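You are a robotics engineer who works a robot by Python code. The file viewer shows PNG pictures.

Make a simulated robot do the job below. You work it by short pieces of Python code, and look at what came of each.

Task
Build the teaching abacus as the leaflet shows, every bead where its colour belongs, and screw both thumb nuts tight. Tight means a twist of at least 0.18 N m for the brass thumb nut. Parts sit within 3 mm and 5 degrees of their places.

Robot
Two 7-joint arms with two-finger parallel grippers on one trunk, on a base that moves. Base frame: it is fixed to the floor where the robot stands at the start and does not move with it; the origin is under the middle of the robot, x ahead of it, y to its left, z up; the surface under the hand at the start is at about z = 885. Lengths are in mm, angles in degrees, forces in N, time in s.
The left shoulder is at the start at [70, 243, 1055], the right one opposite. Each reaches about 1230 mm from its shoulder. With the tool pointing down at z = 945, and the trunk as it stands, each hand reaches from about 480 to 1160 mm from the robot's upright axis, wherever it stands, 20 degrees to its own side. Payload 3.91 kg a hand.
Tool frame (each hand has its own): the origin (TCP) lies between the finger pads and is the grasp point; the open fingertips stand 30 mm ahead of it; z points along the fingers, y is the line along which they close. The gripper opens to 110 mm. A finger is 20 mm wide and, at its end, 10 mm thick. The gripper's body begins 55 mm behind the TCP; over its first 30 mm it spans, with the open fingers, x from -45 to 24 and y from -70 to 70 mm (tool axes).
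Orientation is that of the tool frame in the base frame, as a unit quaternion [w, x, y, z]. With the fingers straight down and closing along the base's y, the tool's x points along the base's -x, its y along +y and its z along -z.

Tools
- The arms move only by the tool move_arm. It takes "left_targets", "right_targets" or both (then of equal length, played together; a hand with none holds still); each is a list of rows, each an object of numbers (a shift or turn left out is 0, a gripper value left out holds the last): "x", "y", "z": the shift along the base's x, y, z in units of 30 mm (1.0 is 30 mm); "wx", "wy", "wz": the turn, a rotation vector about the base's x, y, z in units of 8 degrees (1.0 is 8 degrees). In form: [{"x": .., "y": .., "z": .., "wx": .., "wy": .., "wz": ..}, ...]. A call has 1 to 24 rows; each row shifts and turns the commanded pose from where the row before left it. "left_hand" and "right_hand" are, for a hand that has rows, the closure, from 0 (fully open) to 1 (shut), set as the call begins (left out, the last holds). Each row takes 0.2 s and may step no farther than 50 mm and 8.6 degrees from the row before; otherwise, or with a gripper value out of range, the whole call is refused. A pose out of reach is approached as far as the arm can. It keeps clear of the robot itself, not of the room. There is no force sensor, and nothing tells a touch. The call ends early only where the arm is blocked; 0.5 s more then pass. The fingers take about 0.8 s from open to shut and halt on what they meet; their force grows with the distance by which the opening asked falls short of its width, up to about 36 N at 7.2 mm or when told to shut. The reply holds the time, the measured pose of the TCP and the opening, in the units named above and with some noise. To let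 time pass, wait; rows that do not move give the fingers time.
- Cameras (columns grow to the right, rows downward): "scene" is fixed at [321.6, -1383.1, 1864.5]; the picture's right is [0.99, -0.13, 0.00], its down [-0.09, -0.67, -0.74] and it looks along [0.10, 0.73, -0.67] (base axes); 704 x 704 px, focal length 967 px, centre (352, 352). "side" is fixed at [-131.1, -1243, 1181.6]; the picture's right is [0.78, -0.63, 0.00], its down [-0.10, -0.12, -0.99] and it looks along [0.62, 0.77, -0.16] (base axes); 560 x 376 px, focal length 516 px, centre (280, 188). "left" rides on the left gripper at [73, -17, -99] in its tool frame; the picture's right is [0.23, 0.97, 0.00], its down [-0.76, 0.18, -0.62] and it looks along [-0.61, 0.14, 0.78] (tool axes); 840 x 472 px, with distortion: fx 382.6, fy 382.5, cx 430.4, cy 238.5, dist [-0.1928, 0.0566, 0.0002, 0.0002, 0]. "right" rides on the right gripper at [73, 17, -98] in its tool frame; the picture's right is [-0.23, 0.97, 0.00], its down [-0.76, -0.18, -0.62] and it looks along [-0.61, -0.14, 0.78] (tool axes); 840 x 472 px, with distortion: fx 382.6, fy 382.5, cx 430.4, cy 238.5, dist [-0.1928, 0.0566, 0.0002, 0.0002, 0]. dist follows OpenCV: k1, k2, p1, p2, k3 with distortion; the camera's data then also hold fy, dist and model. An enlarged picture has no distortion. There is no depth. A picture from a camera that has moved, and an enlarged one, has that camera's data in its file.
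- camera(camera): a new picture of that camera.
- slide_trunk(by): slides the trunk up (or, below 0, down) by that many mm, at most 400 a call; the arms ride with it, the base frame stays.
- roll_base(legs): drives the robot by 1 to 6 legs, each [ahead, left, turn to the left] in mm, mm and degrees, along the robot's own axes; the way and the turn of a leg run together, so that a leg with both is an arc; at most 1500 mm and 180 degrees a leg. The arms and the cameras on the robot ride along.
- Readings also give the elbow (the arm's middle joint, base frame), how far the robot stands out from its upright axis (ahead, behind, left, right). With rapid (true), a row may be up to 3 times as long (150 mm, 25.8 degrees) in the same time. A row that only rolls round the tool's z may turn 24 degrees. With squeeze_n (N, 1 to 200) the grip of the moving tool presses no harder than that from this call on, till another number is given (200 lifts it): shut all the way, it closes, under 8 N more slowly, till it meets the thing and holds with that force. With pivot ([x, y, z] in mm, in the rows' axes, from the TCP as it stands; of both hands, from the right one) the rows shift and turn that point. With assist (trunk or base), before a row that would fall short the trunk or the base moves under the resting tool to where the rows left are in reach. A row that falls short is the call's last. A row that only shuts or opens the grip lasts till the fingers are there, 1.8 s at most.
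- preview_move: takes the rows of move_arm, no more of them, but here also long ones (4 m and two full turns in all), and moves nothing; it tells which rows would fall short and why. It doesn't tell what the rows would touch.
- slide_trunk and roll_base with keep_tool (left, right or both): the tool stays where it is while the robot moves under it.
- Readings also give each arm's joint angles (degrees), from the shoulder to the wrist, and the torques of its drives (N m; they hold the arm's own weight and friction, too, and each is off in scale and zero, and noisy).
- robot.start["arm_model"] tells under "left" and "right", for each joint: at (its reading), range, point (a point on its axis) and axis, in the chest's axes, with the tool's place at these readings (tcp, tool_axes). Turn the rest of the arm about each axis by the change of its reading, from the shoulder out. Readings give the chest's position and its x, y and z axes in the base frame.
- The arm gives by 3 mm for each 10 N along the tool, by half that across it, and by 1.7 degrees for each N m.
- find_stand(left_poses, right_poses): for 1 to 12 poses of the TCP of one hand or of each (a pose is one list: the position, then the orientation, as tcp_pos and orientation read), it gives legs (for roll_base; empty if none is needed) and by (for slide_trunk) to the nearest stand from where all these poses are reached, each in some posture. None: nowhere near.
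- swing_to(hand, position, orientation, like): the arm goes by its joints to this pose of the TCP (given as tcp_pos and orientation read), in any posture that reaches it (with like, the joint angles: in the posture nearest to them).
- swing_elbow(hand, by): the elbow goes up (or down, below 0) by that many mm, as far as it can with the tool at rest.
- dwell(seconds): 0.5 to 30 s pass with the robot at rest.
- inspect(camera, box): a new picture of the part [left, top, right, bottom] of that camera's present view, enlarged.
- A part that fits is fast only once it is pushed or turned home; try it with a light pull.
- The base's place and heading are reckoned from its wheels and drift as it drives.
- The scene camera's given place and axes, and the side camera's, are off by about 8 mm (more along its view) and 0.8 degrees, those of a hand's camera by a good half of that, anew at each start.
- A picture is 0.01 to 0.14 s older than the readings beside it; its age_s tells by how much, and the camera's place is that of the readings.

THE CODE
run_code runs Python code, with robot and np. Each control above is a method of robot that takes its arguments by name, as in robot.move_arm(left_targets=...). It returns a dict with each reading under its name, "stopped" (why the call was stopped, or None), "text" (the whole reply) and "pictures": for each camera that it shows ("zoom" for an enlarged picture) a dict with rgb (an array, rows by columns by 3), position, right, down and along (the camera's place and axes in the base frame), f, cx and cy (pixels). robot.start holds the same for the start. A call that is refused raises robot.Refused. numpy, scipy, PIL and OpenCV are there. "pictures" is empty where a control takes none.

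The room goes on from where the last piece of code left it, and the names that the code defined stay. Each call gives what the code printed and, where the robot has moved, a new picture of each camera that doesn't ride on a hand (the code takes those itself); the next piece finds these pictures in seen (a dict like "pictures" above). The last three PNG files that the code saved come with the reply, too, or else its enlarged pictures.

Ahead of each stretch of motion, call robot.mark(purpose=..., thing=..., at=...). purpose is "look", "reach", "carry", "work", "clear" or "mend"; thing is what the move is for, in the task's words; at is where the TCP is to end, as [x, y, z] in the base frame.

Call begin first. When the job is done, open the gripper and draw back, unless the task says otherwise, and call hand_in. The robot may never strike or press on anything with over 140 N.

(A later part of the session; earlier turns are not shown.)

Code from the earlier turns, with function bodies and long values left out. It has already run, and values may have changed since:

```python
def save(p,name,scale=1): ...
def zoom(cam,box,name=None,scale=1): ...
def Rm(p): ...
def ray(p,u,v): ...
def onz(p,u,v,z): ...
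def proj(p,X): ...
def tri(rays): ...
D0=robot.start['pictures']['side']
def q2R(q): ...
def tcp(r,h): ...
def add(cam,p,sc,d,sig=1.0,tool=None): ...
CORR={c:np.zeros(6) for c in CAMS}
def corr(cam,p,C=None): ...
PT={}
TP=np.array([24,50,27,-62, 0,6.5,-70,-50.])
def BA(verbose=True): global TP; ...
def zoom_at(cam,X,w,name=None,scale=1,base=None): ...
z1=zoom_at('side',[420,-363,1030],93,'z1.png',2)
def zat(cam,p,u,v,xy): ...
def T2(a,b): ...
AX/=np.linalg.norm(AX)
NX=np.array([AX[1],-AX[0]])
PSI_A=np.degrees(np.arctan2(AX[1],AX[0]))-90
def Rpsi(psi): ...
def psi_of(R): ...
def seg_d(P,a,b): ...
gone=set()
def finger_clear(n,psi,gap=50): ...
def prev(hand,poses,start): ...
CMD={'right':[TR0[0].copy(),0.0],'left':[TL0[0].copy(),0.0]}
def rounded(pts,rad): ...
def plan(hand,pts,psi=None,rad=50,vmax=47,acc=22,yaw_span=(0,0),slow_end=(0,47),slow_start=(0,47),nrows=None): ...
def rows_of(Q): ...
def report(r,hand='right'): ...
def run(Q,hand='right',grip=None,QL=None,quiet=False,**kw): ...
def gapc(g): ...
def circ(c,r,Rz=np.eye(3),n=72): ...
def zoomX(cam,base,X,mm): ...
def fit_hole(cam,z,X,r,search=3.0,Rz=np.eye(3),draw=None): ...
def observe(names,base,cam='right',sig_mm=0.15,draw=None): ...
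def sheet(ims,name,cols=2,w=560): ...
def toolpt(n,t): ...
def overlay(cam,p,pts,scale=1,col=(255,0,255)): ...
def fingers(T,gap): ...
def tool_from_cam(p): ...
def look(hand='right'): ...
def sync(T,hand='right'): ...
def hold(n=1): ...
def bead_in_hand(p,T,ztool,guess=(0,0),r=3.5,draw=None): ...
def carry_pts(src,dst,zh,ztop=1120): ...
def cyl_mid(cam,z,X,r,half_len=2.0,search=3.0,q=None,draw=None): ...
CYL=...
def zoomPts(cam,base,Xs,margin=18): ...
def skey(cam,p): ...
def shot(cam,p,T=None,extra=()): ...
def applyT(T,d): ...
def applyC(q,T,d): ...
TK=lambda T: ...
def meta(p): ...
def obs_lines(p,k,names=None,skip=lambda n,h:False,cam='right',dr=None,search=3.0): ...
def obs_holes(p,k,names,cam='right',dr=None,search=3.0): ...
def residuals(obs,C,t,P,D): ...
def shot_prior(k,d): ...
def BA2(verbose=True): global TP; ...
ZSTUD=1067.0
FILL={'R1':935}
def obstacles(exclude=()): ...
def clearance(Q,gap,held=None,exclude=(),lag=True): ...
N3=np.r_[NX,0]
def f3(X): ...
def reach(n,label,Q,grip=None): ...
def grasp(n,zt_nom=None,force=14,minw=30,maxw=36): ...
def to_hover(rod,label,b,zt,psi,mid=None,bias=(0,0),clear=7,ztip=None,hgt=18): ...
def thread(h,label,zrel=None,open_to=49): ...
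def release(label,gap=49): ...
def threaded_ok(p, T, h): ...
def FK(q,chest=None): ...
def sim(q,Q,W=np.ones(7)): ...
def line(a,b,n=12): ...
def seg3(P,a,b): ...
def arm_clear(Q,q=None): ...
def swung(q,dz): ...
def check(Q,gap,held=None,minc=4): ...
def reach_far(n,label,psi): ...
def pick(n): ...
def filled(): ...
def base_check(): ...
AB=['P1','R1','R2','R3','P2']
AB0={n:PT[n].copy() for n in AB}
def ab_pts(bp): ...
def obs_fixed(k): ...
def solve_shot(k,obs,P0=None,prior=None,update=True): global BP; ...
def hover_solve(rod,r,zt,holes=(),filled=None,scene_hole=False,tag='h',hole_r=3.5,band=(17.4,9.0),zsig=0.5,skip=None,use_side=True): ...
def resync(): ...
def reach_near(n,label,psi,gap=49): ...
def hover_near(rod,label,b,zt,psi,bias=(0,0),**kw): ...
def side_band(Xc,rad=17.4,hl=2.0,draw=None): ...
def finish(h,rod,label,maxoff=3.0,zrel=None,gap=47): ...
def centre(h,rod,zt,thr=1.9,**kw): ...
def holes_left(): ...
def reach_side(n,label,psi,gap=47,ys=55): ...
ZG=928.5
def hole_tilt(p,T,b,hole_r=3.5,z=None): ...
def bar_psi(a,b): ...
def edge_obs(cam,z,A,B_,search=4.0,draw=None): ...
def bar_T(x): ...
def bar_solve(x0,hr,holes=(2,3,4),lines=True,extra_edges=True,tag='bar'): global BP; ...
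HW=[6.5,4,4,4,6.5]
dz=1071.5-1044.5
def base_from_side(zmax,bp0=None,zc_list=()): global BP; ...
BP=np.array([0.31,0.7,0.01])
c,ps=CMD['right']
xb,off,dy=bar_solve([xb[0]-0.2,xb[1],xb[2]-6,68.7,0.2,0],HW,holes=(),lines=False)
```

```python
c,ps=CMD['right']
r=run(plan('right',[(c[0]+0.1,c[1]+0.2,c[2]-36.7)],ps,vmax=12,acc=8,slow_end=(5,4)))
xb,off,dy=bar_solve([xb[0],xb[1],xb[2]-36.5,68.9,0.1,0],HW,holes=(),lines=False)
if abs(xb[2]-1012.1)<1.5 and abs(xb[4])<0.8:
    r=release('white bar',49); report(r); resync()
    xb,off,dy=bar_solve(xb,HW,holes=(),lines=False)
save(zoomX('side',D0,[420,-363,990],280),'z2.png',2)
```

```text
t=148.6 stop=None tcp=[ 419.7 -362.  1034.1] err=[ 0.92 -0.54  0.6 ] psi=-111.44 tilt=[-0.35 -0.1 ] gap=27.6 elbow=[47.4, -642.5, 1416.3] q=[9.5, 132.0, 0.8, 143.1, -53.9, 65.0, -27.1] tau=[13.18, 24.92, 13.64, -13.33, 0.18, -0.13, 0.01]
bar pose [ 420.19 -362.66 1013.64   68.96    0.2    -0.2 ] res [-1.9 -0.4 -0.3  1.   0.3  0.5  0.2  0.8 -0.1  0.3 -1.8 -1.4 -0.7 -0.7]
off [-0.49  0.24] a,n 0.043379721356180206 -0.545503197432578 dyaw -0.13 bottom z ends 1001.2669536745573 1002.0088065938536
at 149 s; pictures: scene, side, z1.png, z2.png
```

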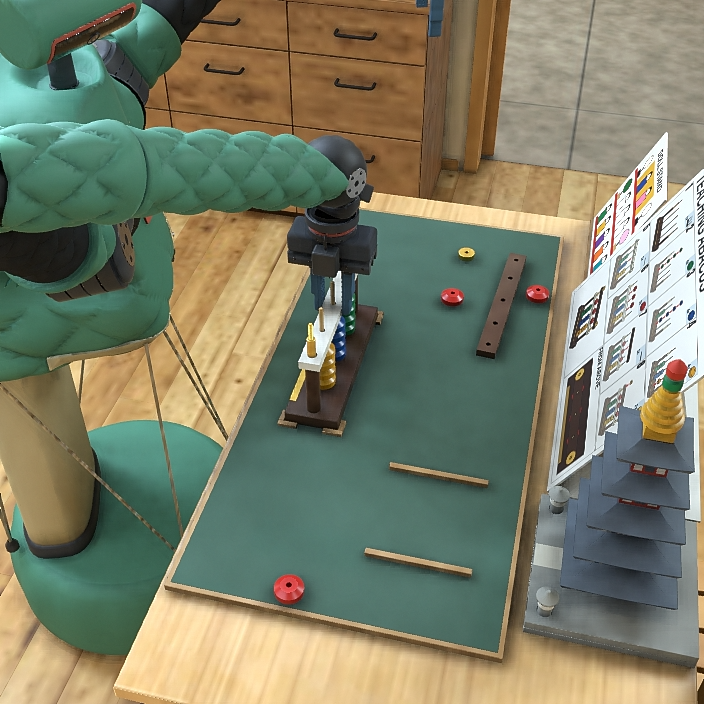

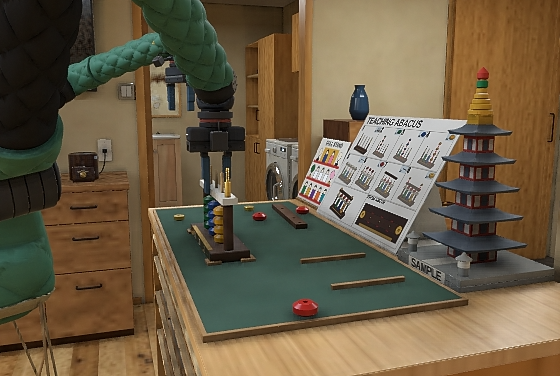

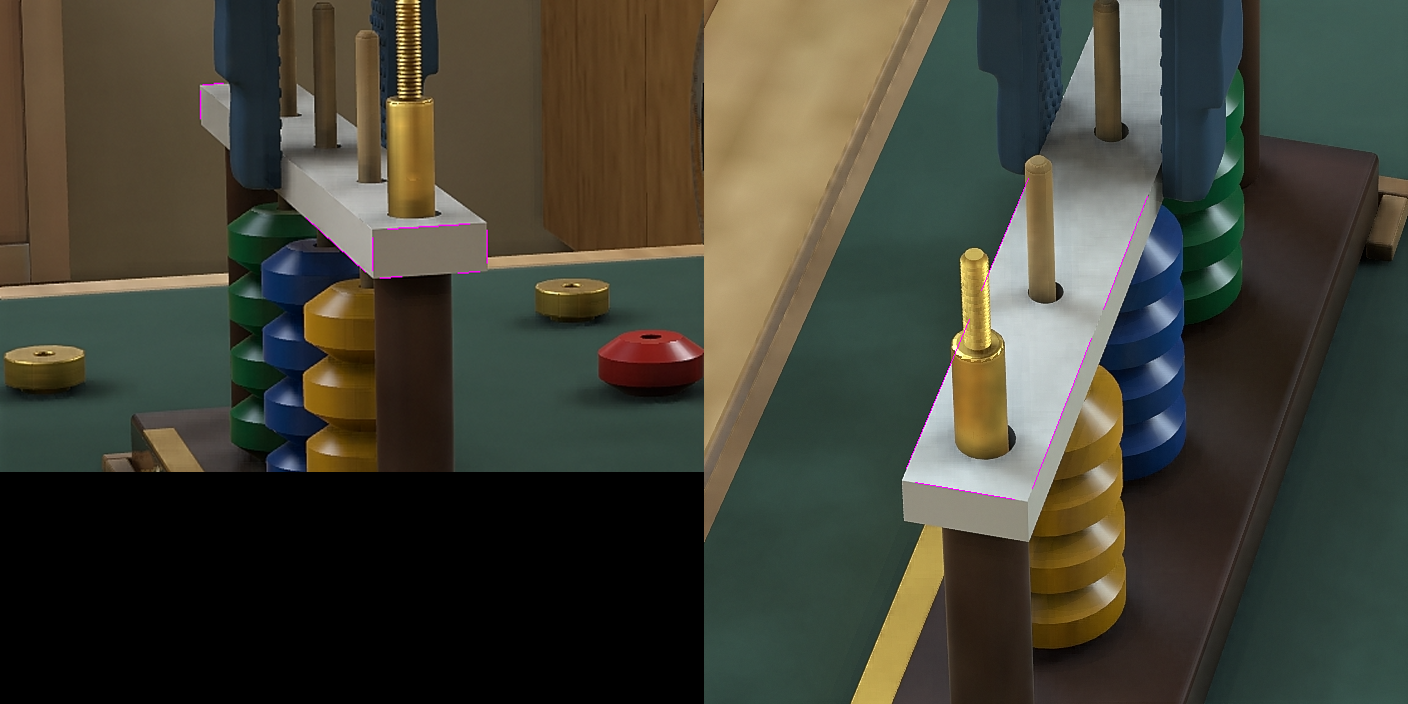

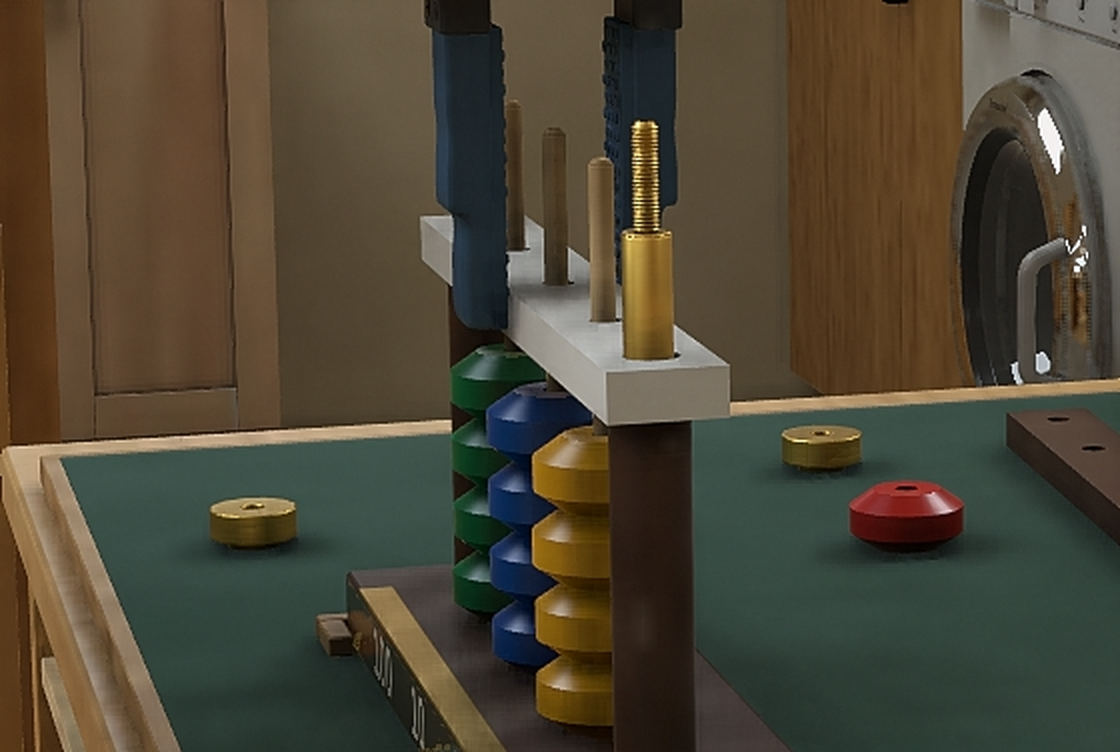

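```python
r=release('white bar',49); report(r); resync()
xb,off,dy=bar_solve(xb,HW,holes=(),lines=False)
```

```text
t=149.4 stop=None tcp=[ 420.  -360.5 1032.8] err=[ 1.22  0.96 -0.7 ] psi=-111.44 tilt=[-0.32  0.06] gap=48.4 elbow=[46.8, -643.3, 1417.0] q=[9.3, 132.0, 1.0, 143.0, -53.9, 65.0, -27.0] tau=[13.52, 25.05, 13.07, -13.01, 0.12, 0.01, -0.1]
bar pose [ 420.15 -362.6  1012.65   69.05   -0.04   -0.08] res [-0.4  1.   0.4  0.6 -0.1 -0.2  0.7  0.3  1.8 -1.3 -0.1  0.1 -0.3]
off [-0.45  0.12] a,n -0.054837923426808655 -0.46077225783586023 dyaw -0.22 bottom z ends 1000.7272257185717 1000.5775008109491
at 149 s; pictures: scene, side, z1.png
```

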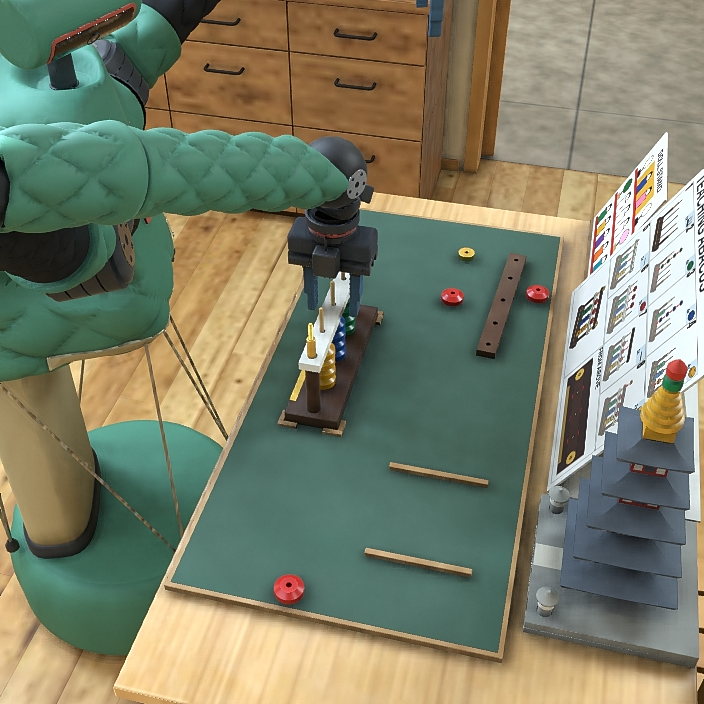

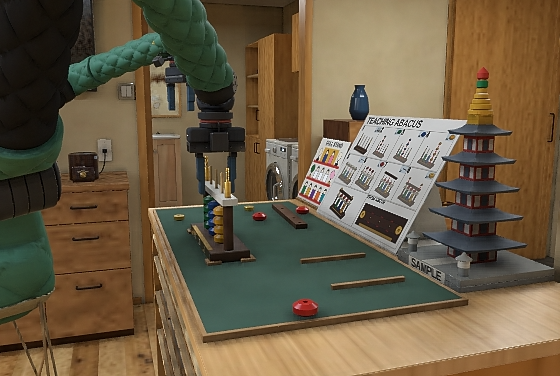

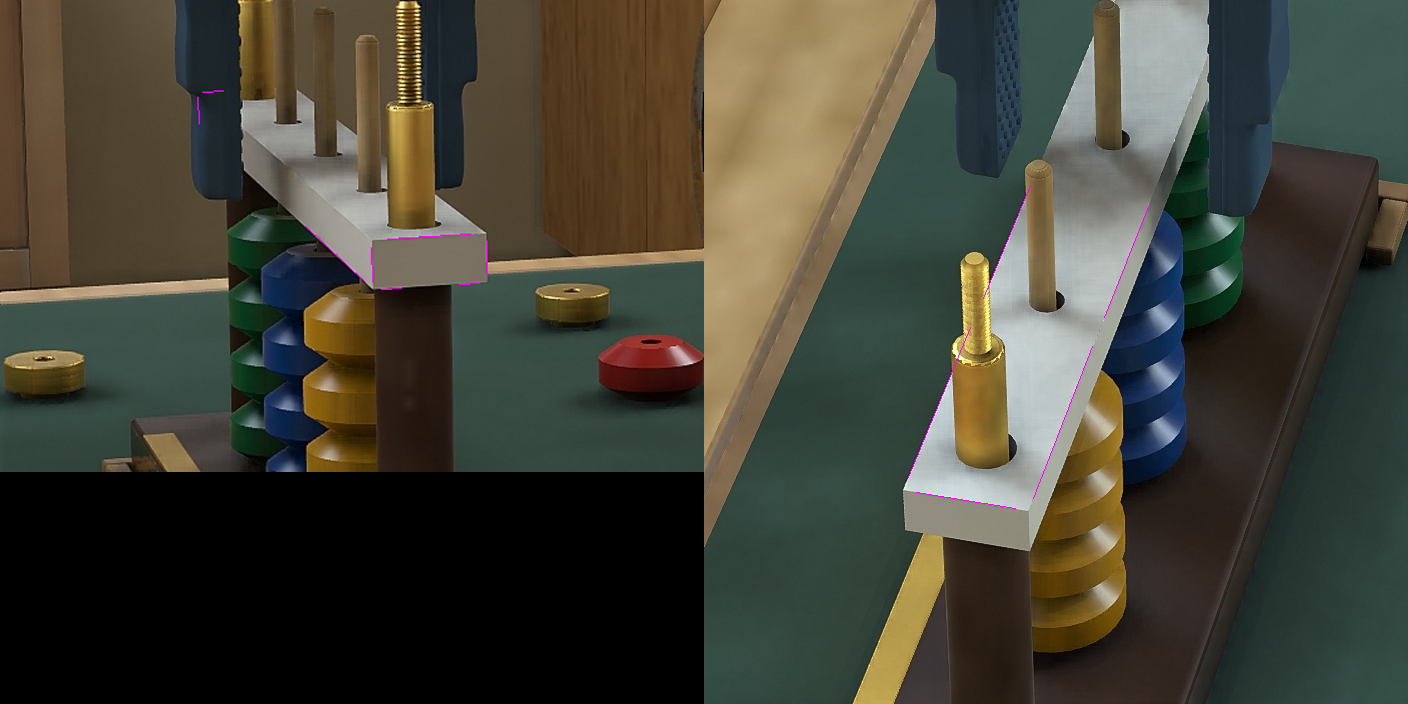

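```python
ZW=1012.65
_ob=obstacles
BARS=[ZW]
def obstacles(exclude=()):
    P=[_ob(exclude)]
    for zt_ in BARS:
        P.append(np.array([(*(PT['R2'][:2]+AX*a+NX*n),zt_-6,6) for a in np.arange(-118,119,4) for n in(-8.5,0,8.5)]))
    P.append(np.array([(*PT[n][:2],ZW+9,17.5) for n in RED]).reshape(-1,4))
    return np.vstack(P)
RED=[]
for n in('R1','R2','R3'): CYL[n]=[(1046,3),(1038,3),(1019,3)]
for n in('P1','P2'): CYL[n]=[(1061,2.93),(1034,5.72),(1021,5.72)]
def holes_left(): return [n for n in('r1','r2','d1','d2','d3','d4','r3') if n not in gone and n[0] not in gone]
def filled(): return {n:1036 for n in RED}
n,label='r3','first red bead'
g=PT[n]; c=CMD['right'][0]
Q=plan('right',[(c[0],c[1],1120),(*(c[:2]-AX*165+NX*10),1118),(g[0],g[1],1010),(g[0],g[1],ZG)],-66,rad=[45,60,45],slow_end=(14,14),yaw_span=(85,55)); check(Q,49)
reach(n,label,Q); b,zt=pick(n)
ZREL=ZW+1.8+18+zt
r=hover_near('R3',label,b,zt,PSI_A,bias=(-0.3,1.0))
h=hover_solve('R3',r,zt,holes=holes_left(),filled=filled(),use_side=False); sheet(h['dr'],'z1.png'); save(h['p'],'r.png')
print([(o['cam'],o['n'],o.get('h')) for o in h['obs']])
```

```text
rows 15 hand (9.3, 'tip1', [419.0, -361.0, 1033.0, -111.0]) arm ((117, 'fore2', [419.0, -361.0, 1033.0]), 'elbow min z', 1233)
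t=153.0 stop=None tcp=[ 324.  -739.5  927.5] err=[-0.57 -0.37 -1.  ] psi=-66.33 tilt=[-0.29  0.19] gap=48.4 elbow=[-165.5, -697.0, 1233.4] q=[55.6, 126.8, -65.5, 123.5, -75.4, 75.8, -114.5] tau=[-7.29, 22.62, 21.34, -6.2, 0.15, 0.08, -0.02]
grasp r3 gap 34.1 z [927.5 927.2 927.8 926.8] zt 14.4 xy err [-1.16 -0.24]
held [ 0.25  0.06 14.4 ] 3.54 0.24
rows 13 clearance (4.7, 'held', [399.0, -416.0, 1092.0, -21.0])
t=157.7 stop=None tcp=[ 397.9 -414.9 1092.2] err=[-0.85  0.68  0.5 ] psi=-21.32 tilt=[-0.09  0.13] gap=34.1 elbow=[40.0, -762.0, 1203.0] q=[24.4, 105.9, 4.2, 139.6, -58.3, 96.7, -110.1] tau=[11.26, 29.5, 15.75, -11.54, 0.2, -0.09, -0.08]
h: n=23 base=[0.2  0.66 0.02] true-cmd=[ 1.13 -0.72 -1.02] psi=-21.35 tilt=[-0.17  0.11] held=[ 0.22  0.06 14.4 ] e=0.25 side=[ 0.13 16.99] off=[-0.89 -0.36] handonly=[-0.92 -0.34] bad=[]
[('right', 'P1', 1061), ('right', 'P1', 1034), ('right', 'P1', 1021), ('right', 'P2', 1061), ('right', 'P2', 1034), ('right', 'P2', 1021), ('right', 'R1', 1046), ('right', 'R1', 1038), ('right', 'R1', 1019), ('right', 'R2', 1046), ('right', 'R2', 1038), ('right', 'R2', 1019), ('right', 'r1', None), ('right', 'r2', None), ('right', 'd1', None), ('right', 'd2', None), ('right', 'd3', None), ('right', 'd4', None), ('side', 'R2', 1042), ('side', 'R3', 1042), ('side', 'P2', 1030), ('side', 'P2', 1055), ('right', 'held', None)]
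at 158 s; pictures: scene, side, z1.png, r.png
```

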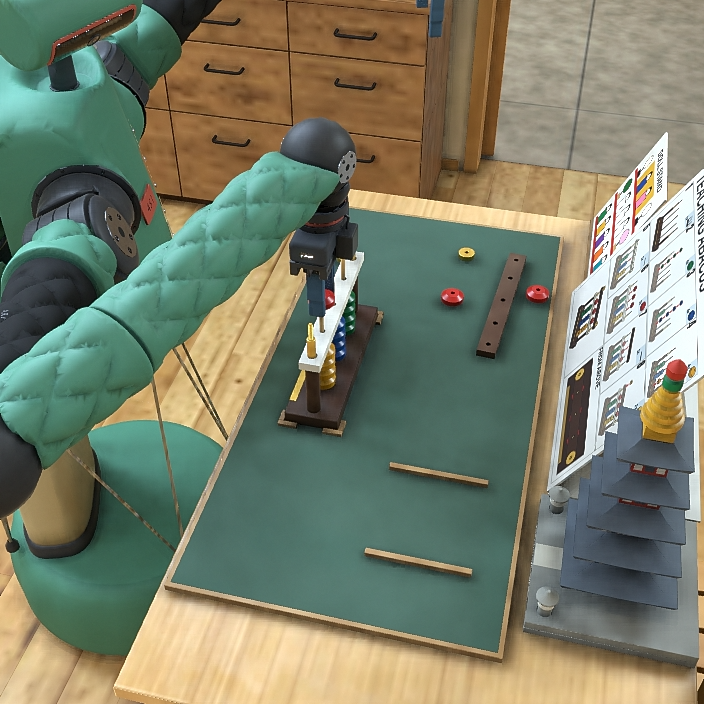

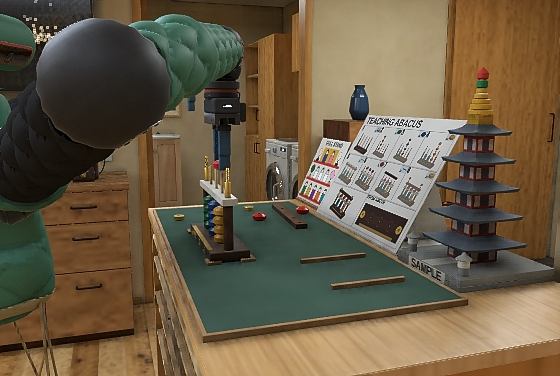

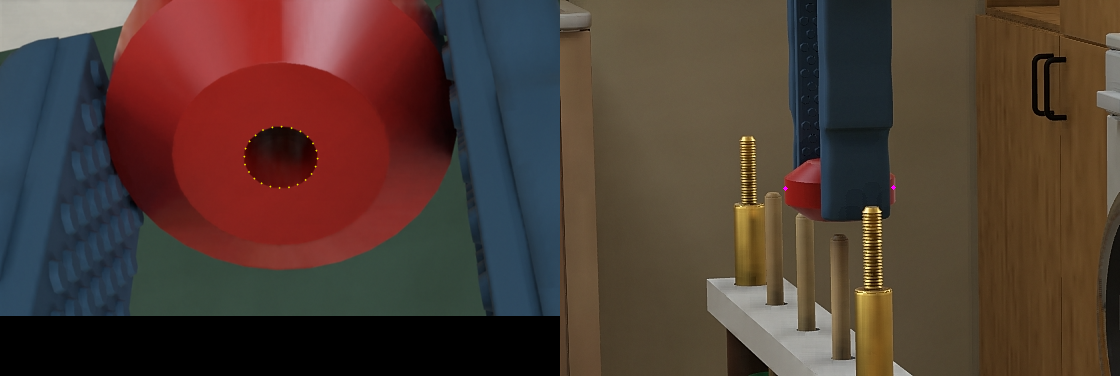

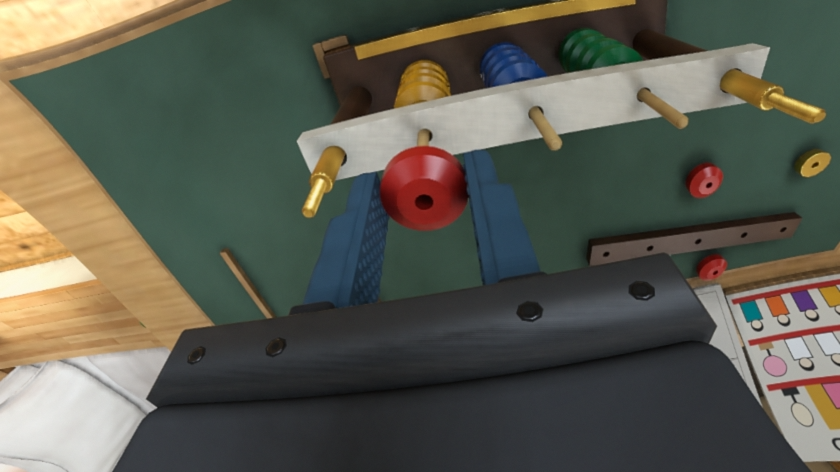

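```python
def finish_red(h,rod,label):
    f=dict(FILL); finish(h,rod,label); FILL.clear(); FILL.update(f); RED.append(rod); resync()
h=centre(h,'R3',zt,use_side=False); finish_red(h,'R3',label)
n,label='r1','second red bead'
def reach_far(n,label,psi,gap=47):
    g=PT[n]; c=CMD['right'][0]; e=c+N3*70+[0,0,12]; d=np.linalg.norm(g[:2]-e[:2]); u=(g[:2]-e[:2])/d
    pts=[e,(*(g[:2]-u*35),1030),(g[0],g[1],985),(g[0],g[1],ZG)]; rad=[35,80,30]
    Q=plan('right',pts,psi,rad=rad,slow_end=(14,14),yaw_span=(45,55)); check(Q,gap,minc=2.5)
    return reach(n,label,Q)
reach_far(n,label,PSI_A); b,zt=pick(n); ZREL=ZW+1.8+18+zt
r=to_hover('R2',label,b,zt,PSI_A,bias=(-0.3,0.6))
h=hover_solve('R2',r,zt,holes=holes_left(),filled=filled()); sheet(h['dr'],'z1.png')
```

```text
in: rows 6 reading minus cmd [ 0.1  -0.41 -2.01] gap 34.1
bead shift px 0 0 rms 5.6
t=160.1 stop=None tcp=[ 398.4 -415.  1045.6] err=[ 0.4   0.89 -1.25] psi=-21.32 tilt=[-0.2   0.15] gap=47.2 elbow=[43.8, -769.4, 1175.6] q=[29.2, 103.0, -5.4, 142.4, -63.9, 95.2, -109.0] tau=[11.33, 29.16, 16.13, -9.24, 0.16, -0.03, -0.11]
rows 11 hand (4.2, 'tip-1', [398.0, -416.0, 1047.0, -21.0]) arm ((98, 'fore2', [620.0, -239.0, 929.0]), 'elbow min z', 1172)
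t=163.5 stop=None tcp=[ 621.1 -238.3  927.6] err=[ 0.83  0.86 -0.9 ] psi=-21.32 tilt=[-0.23  0.04] gap=47.2 elbow=[351.7, -611.4, 1337.7] q=[-40.8, 134.9, 38.6, 125.2, -68.2, 63.0, -99.0] tau=[45.58, 15.0, 18.88, -8.2, 0.02, -0.05, -0.12]
grasp r1 gap 34.4 z [927.6 928.9 927.8 929.4] zt 15.49 xy err [0.08 0.6 ]
held [-0.98  0.01 15.49] 3.53 0.2
rows 11 clearance (5.8, 'held', [418.0, -362.0, 1093.0, -21.0])
t=168.0 stop=None tcp=[ 418.2 -358.9 1092.2] err=[-0.19  2.68 -0.59] psi=-21.32 tilt=[0.02 0.11] gap=34.4 elbow=[120.2, -758.0, 1209.0] q=[-8.1, 104.7, 38.2, 140.1, -58.1, 96.6, -100.6] tau=[19.02, 29.44, 15.72, -12.36, 0.02, 0.1, -0.09]
no hole r2 3.23 1.31 0.01
h: n=21 base=[0.18 0.71 0.02] true-cmd=[-0.63  1.56 -0.19] psi=-21.38 tilt=[0.03 0.04] held=[-0.64  0.08 14.95] e=0.18 side=[ 0.58 17.  ] off=[ 1.19 -2.31] handonly=[ 0.88 -2.08] bad=[]
at 168 s; pictures: scene, side, r0.png, r.png, z1.png
```

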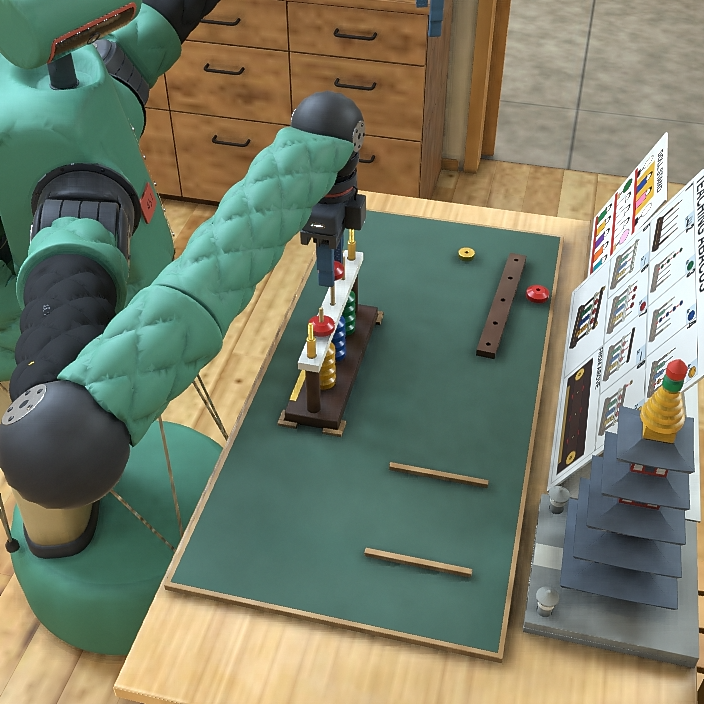

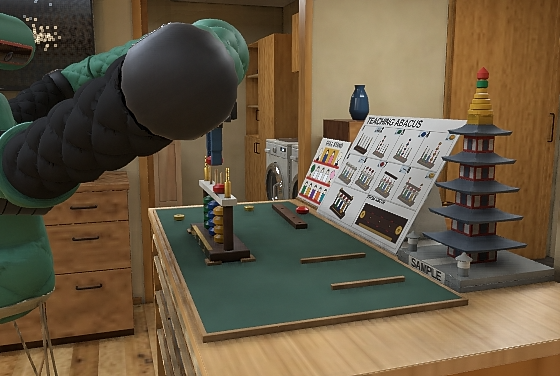

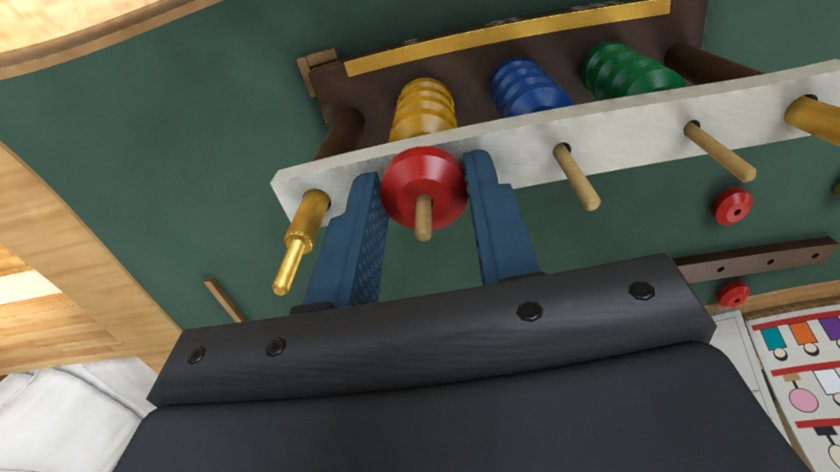

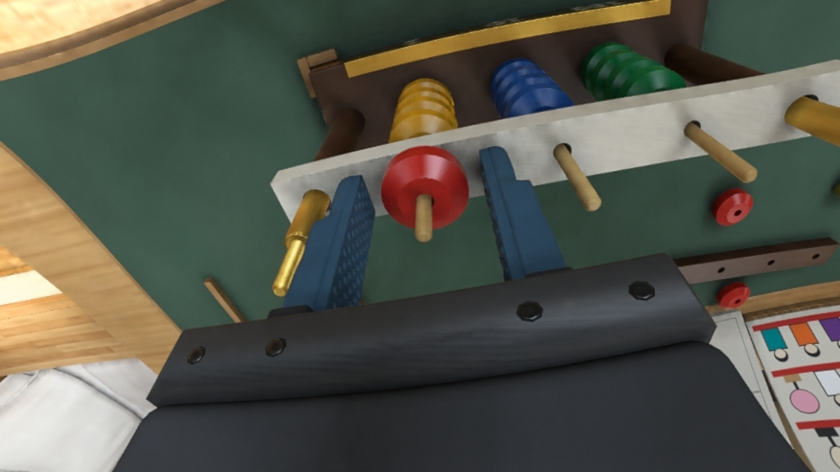

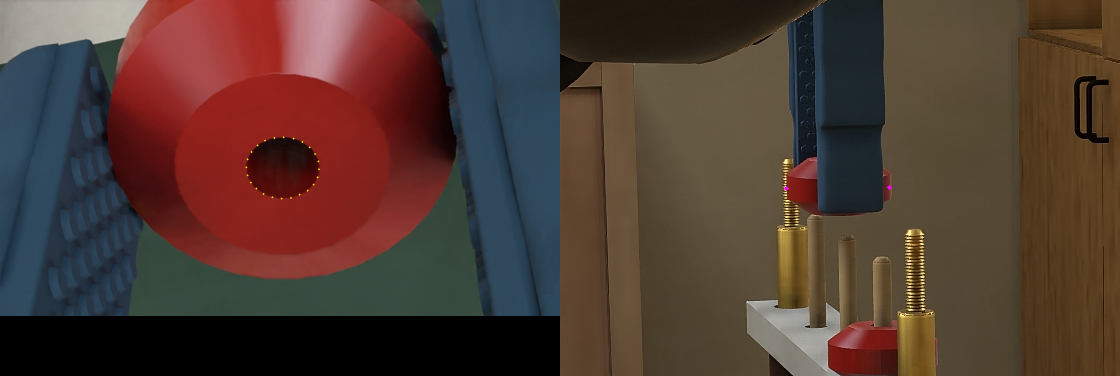

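```python
def holes_left(): return [n for n in('d1','d2','d3','d4') if n not in gone and n[0] not in gone]
h=centre(h,'R2',zt); finish_red(h,'R2',label)
n,label='r2','third red bead'
reach_far(n,label,PSI_A); b,zt=pick(n); ZREL=ZW+1.8+18+zt
r=to_hover('R1',label,b,zt,PSI_A,bias=(0,0))
h=hover_solve('R1',r,zt,holes=holes_left(),filled=filled()); sheet(h['dr'],'z1.png')
```

```text
h: n=21 base=[0.07 0.58 0.02] true-cmd=[-0.22  1.04  0.56] psi=-21.35 tilt=[-0.06  0.09] held=[-0.59  0.09 14.88] e=0.20 side=[ 0.67 17.14] off=[-0.08 -0.36] handonly=[-0.45 -0.09] bad=[]
in: rows 6 reading minus cmd [ 0.17  0.67 -0.6 ] gap 34.4
bead shift px 0 1 rms 12.7
t=171.0 stop=None tcp=[ 418.8 -362.4 1047.7] err=[-0.35  1.1  -0.24] psi=-21.32 tilt=[-0.09  0.13] gap=47.3 elbow=[123.9, -766.1, 1179.9] q=[-10.0, 102.1, 35.0, 142.6, -63.4, 94.8, -100.1] tau=[18.89, 30.2, 16.38, -10.12, 0.14, 0.11, -0.12]
rows 12 hand (5.2, 'tip1', [428.0, -367.0, 1050.0, -21.0]) arm ((105, 'fore2', [419.0, -363.0, 1048.0]), 'elbow min z', 1181)
t=174.4 stop=None tcp=[ 755.7 -248.9  927.8] err=[ 1.16 -0.29 -0.7 ] psi=-21.32 tilt=[-0.09  0.13] gap=47.3 elbow=[411.4, -567.0, 1320.3] q=[-48.5, 140.4, 41.4, 107.1, -63.8, 64.8, -110.5] tau=[56.78, 11.61, 20.18, -10.0, 0.09, 0.06, -0.14]
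grasp r2 gap 34.4 z [927.8 928.7 928.7 929.7] zt 15.79 xy err [ 0.37 -0.41]
held [ 0.23 -0.07 15.79] 3.54 0.34
rows 13 clearance (6.1, 'held', [441.0, -309.0, 1093.0, -21.0])
t=179.4 stop=None tcp=[ 440.7 -308.4 1092.1] err=[ 0.1   0.27 -0.99] psi=-21.43 tilt=[-0.25 -0.07] gap=34.4 elbow=[158.5, -725.0, 1287.1] q=[-14.3, 114.3, 41.2, 139.1, -56.1, 87.5, -98.5] tau=[22.46, 25.95, 16.09, -12.55, 0.04, -0.15, -0.07]
h: n=20 base=[ 0.37  0.82 -0.02] true-cmd=[ 1.5  -0.45 -1.01] psi=-21.42 tilt=[-0.25  0.06] held=[ 0.22 -0.07 15.82] e=0.31 side=[-0.02 17.01] off=[-1.05  0.67] handonly=[-1.09  0.67] bad=[]
at 179 s; pictures: scene, side, r0.png, r.png, z1.png
```

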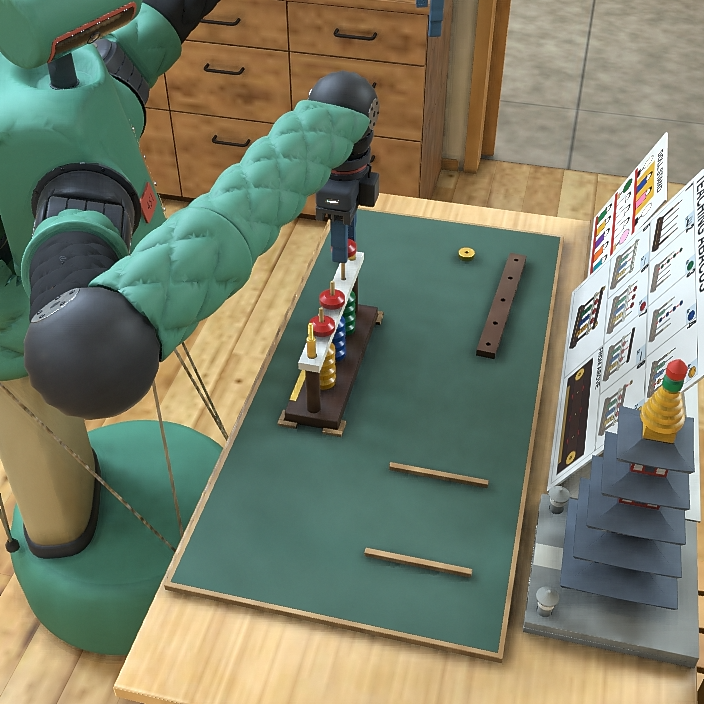

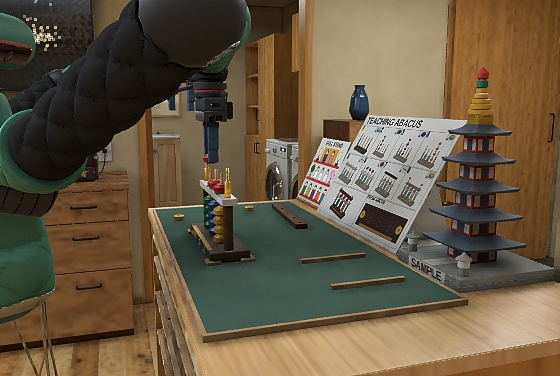

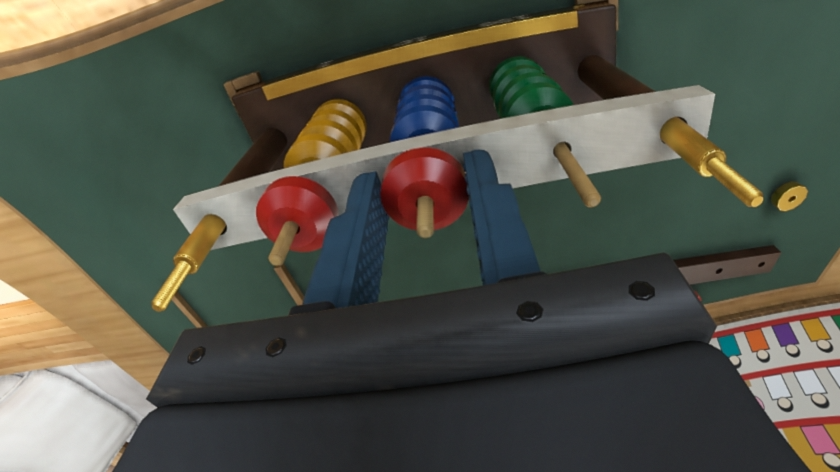

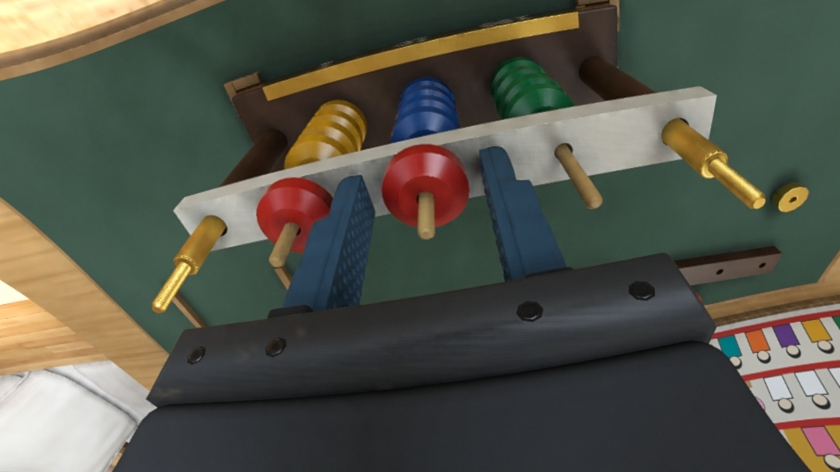

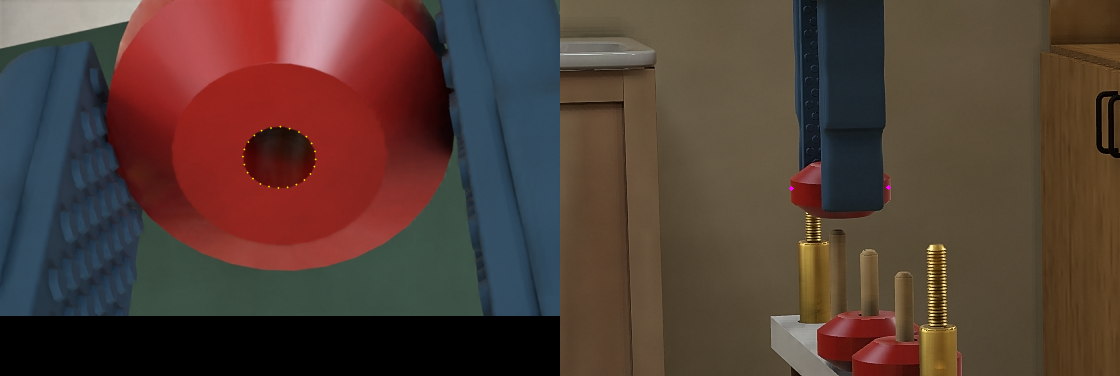

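```python
h=centre(h,'R1',zt); finish_red(h,'R1',label)
psd=bar_psi('d1','d5'); print(psd)
ZG=928.0
r=reach_far('d3','dark top bar',psd); ZG=928.5
p,T=look(); save(p,'r.png')
print(bead_in_hand(p,T,928-906.93,r=3.85),bead_in_hand(p,T,928-906.93,guess=(57.8,0),r=3.85))
```

```text
in: rows 6 reading minus cmd [-0.42  0.41 -0.32] gap 34.4
bead shift px 0 -1 rms 8.3
t=181.5 stop=None tcp=[ 438.7 -306.5 1046.8] err=[-1.    1.6  -1.44] psi=-21.43 tilt=[-0.23  0.04] gap=47.2 elbow=[163.6, -729.0, 1273.3] q=[-16.6, 113.5, 38.6, 142.0, -60.6, 84.1, -96.9] tau=[22.17, 26.25, 15.69, -12.03, 0.19, -0.12, -0.11]
-115.32207119390692
rows 17 hand (5.5, 'tip-1', [450.0, -312.0, 1050.0, -21.0]) arm ((123, 'fore2', [439.0, -307.0, 1048.0]), 'elbow min z', 1273)
t=185.9 stop=None tcp=[ 695.8 -259.1  926.4] err=[-0.36  0.13 -1.6 ] psi=-115.48 tilt=[-0.19 -0.12] gap=47.2 elbow=[376.0, -594.9, 1332.1] q=[-44.2, 137.0, 38.5, 115.3, -65.9, 63.7, -12.7] tau=[51.29, 13.76, 19.21, -9.56, 0.23, -0.01, -0.12]
(array([-0.3 ,  0.84, 21.07]), np.float64(3.9943797928224147), 0.17459249369397906, 0.5999365859026449) (array([58.04,  0.65, 21.07]), np.float64(4.023527786366551), 0.17853839559538975, 0.6)
at 186 s; pictures: scene, side, r0.png, r.png
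```

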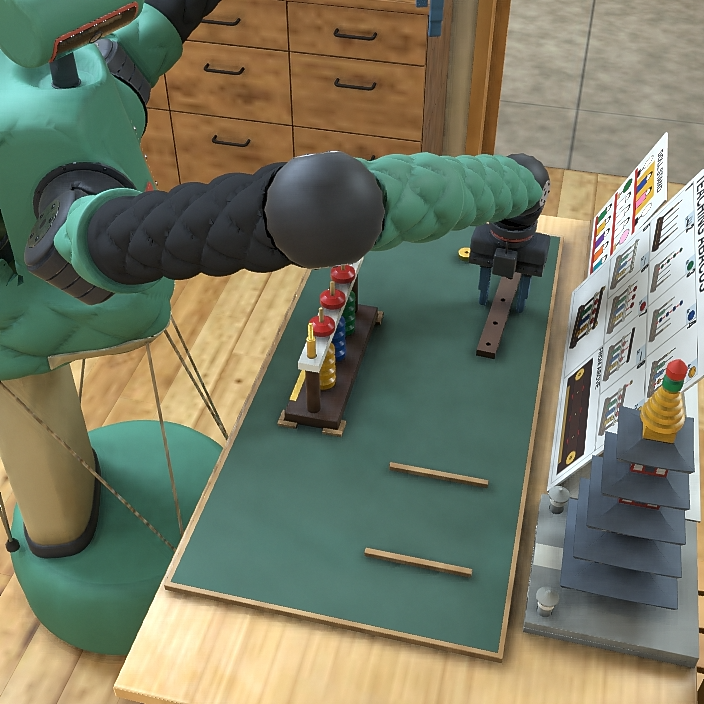

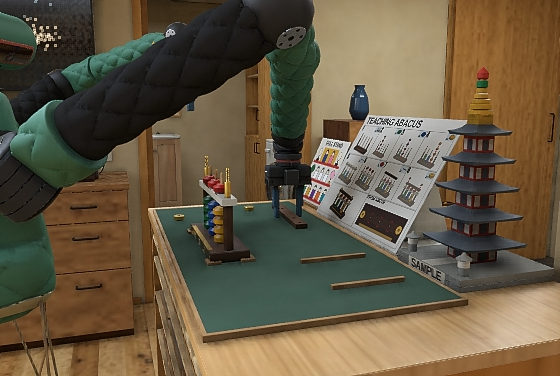

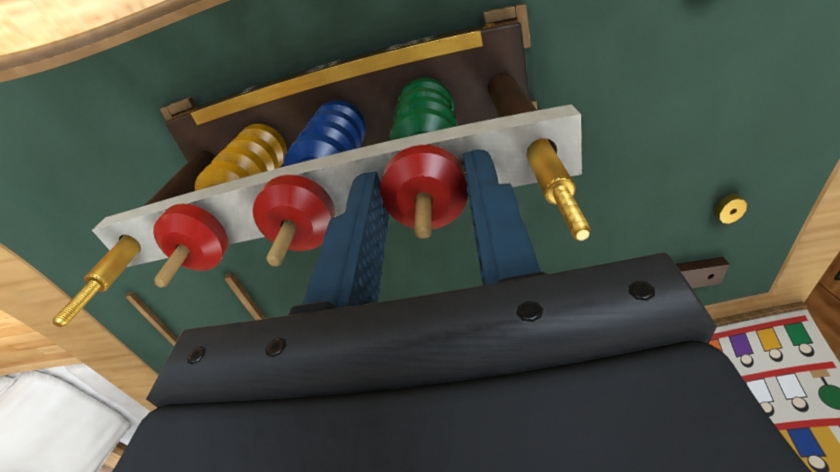

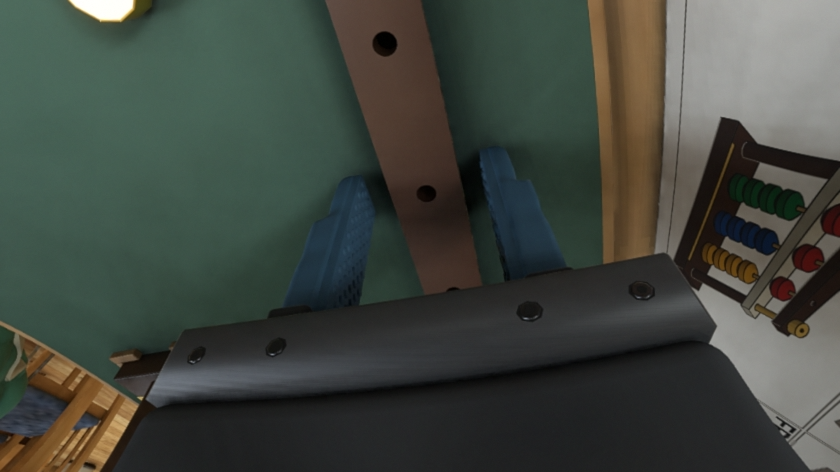

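```python
r=run(hold(1),grip=1.0,squeeze_n=25)
p,T=look(); ztd=20.2
b3=bead_in_hand(p,T,ztd,r=4.0); b2=bead_in_hand(p,T,ztd,guess=(57.8,0),r=4.0); print(b3,b2)
dyaw=np.degrees(np.arctan2(*(b2[0]-b3[0])[[1,0]])); print('bar yaw in tool',dyaw)
gone.add('d')
psi=bar_psi('P1','P2')+dyaw+0.05
dst=PT['R2'][:2]-(Rpsi(psi)@np.r_[b3[0][:2],0])[:2]+[-0.4,0.0]; c=CMD['right'][0]
zh=ZSTUD+7+12+ztd
Q=plan('right',[(c[0],c[1],1050),(*(dst+NX*95+AX*55),1131),(*dst,1129),(*dst,zh)],psi,rad=[80,55,20],vmax=42,slow_start=(8,12),slow_end=(15,9),yaw_span=(60,60))
BARBOX=((-124,-14,19),(124,14,33)); cl=clearance(Q,28,BARBOX); print(len(Q),cl,arm_clear(Q)[:3])
assert cl[0]>3.5
robot.mark(purpose='carry',thing='dark top bar',at=f3([*dst,1042+12+ztd]))
r=run(Q)
HD=[3.7,4,4,4,3.7]
xb,off,dy=bar_solve([PT['R2'][0],PT['R2'][1],zh-ztd-0.5,68.85,0,0],HD,lines=False); base_from_side(1040)
```

```text
t=187.1 stop=None tcp=[ 696.1 -258.8  926.5] err=[-0.06  0.43 -1.5 ] psi=-115.48 tilt=[-0.1  -0.06] gap=27.7 elbow=[377.0, -594.4, 1329.7] q=[-44.2, 137.1, 38.5, 115.3, -65.9, 63.6, -12.8] tau=[48.91, 14.16, 19.36, -9.33, 0.06, -0.05, -0.16]
(array([ 0.76,  0.08, 20.2 ]), np.float64(3.982191607420614), 0.1595223531183092, 0.5976416649441733) (array([58.58, -0.07, 20.2 ]), np.float64(3.9930690587033073), 0.22807326262819685, 0.6)
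bar yaw in tool -0.15341112331105253
15 (5.2, 'held', [419.0, -363.0, 1106.0, -111.0]) ((122, 'upper', [696.0, -259.0, 928.0]), 'elbow min z', 1212)
t=191.1 stop=None tcp=[ 419.5 -365.8 1107.2] err=[ 0.47 -2.76  1.  ] psi=-111.35 tilt=[-0.16  0.03] gap=27.7 elbow=[115.6, -755.7, 1218.3] q=[-5.6, 105.4, 36.6, 138.8, -56.8, 97.3, -11.8] tau=[18.48, 30.93, 16.23, -12.55, 0.17, -0.12, -0.12]
bar pose [ 419.86 -364.74 1085.76   68.7    -0.14   -0.15] res [-0.2 -0.5 -0.1  0.4 -0.1  1.2 -1.5  0.5  0.1  0.7 -0.2  0.1  0.4  0.3  0.8 -1.5 -2.1  2.2 -0.5]
off [-0.12  2.37] a,n 2.1696874212520405 -0.9629428435220169 dyaw 0.11 bottom z ends 1074.0140874300198 1073.504552864963
P1 shift left 0.54 r 5.63 5.24 | R1 shift left -1.13 r 2.87 3.33 | R2 shift left -1.2 r 2.97 3.28 | R3 shift left -1.43 r 2.97 2.73 | P2 shift left 0.46 r 5.65 5.54 |
at 191 s; pictures: scene, side, z1.png
```

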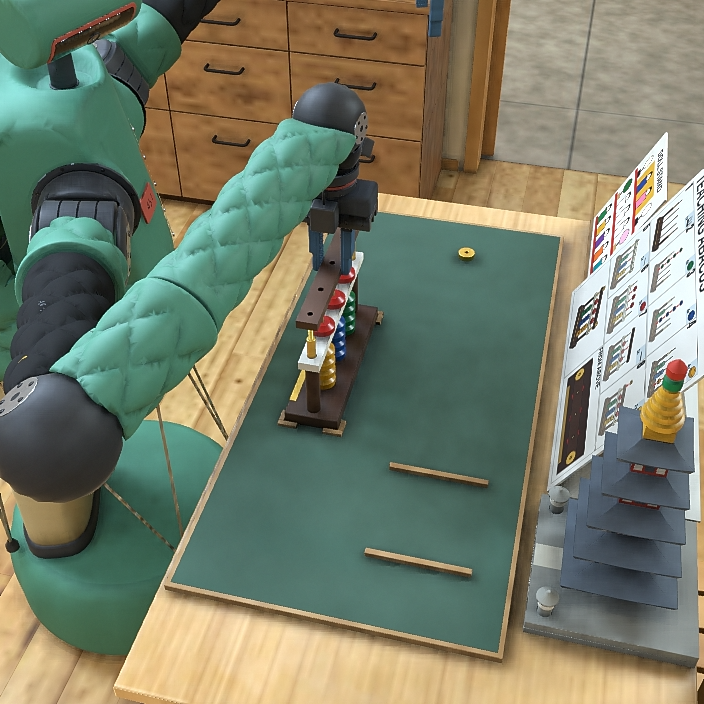

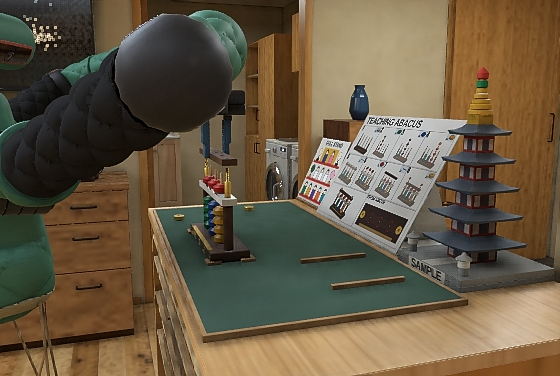

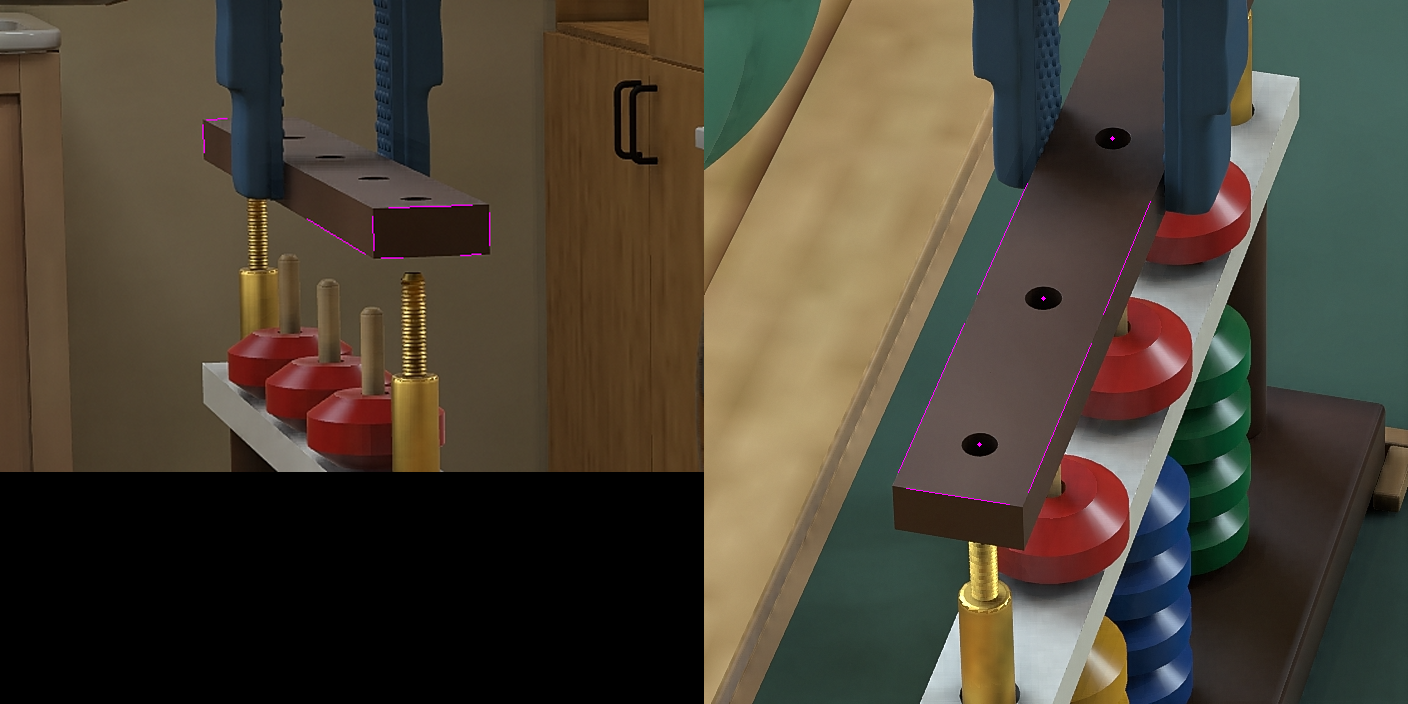

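```python
c,ps=CMD['right']
r=run(plan('right',[(c[0]-0.2,c[1]+1.75,c[2]-4.3)],ps+0.1,vmax=4,acc=4))
xb,off,dy=bar_solve([xb[0],xb[1]+2,xb[2]-4.3,68.8,-0.1,0],HD,lines=False)
ol=obs_fixed(None); print([(o['n'],o['h']) for o in ol],residuals(ol,CORR,TP,PT,{})[::2]*0.15)
```

```text
t=192.0 stop=None tcp=[ 420.2 -363.2 1101.6] err=[ 1.37 -1.91 -0.3 ] psi=-111.35 tilt=[-0.16  0.03] gap=27.7 elbow=[116.4, -757.8, 1217.6] q=[-5.9, 105.5, 36.4, 139.2, -57.1, 96.7, -11.6] tau=[18.05, 30.78, 15.87, -11.62, 0.12, -0.03, -0.11]
bar pose [ 419.88 -362.58 1081.71   68.72   -0.04   -0.13] res [-0.   0.2  0.2  0.7  0.4  0.6 -1.4 -0.   0.   0.8 -0.1  0.3  0.4  0.6  0.3  0.4 -1.8  2.9 -0.4]
off [-0.12  0.23] a,n 0.1685945360922772 -0.19679094988746682 dyaw 0.09 bottom z ends 1069.795368305624 1069.6290991150915
[('R2', 1042), ('R3', 1042), ('P2', 1030), ('P2', 1055)] [-0.02  0.04 -0.18  0.01]
at 192 s; pictures: scene, side, z1.png
```

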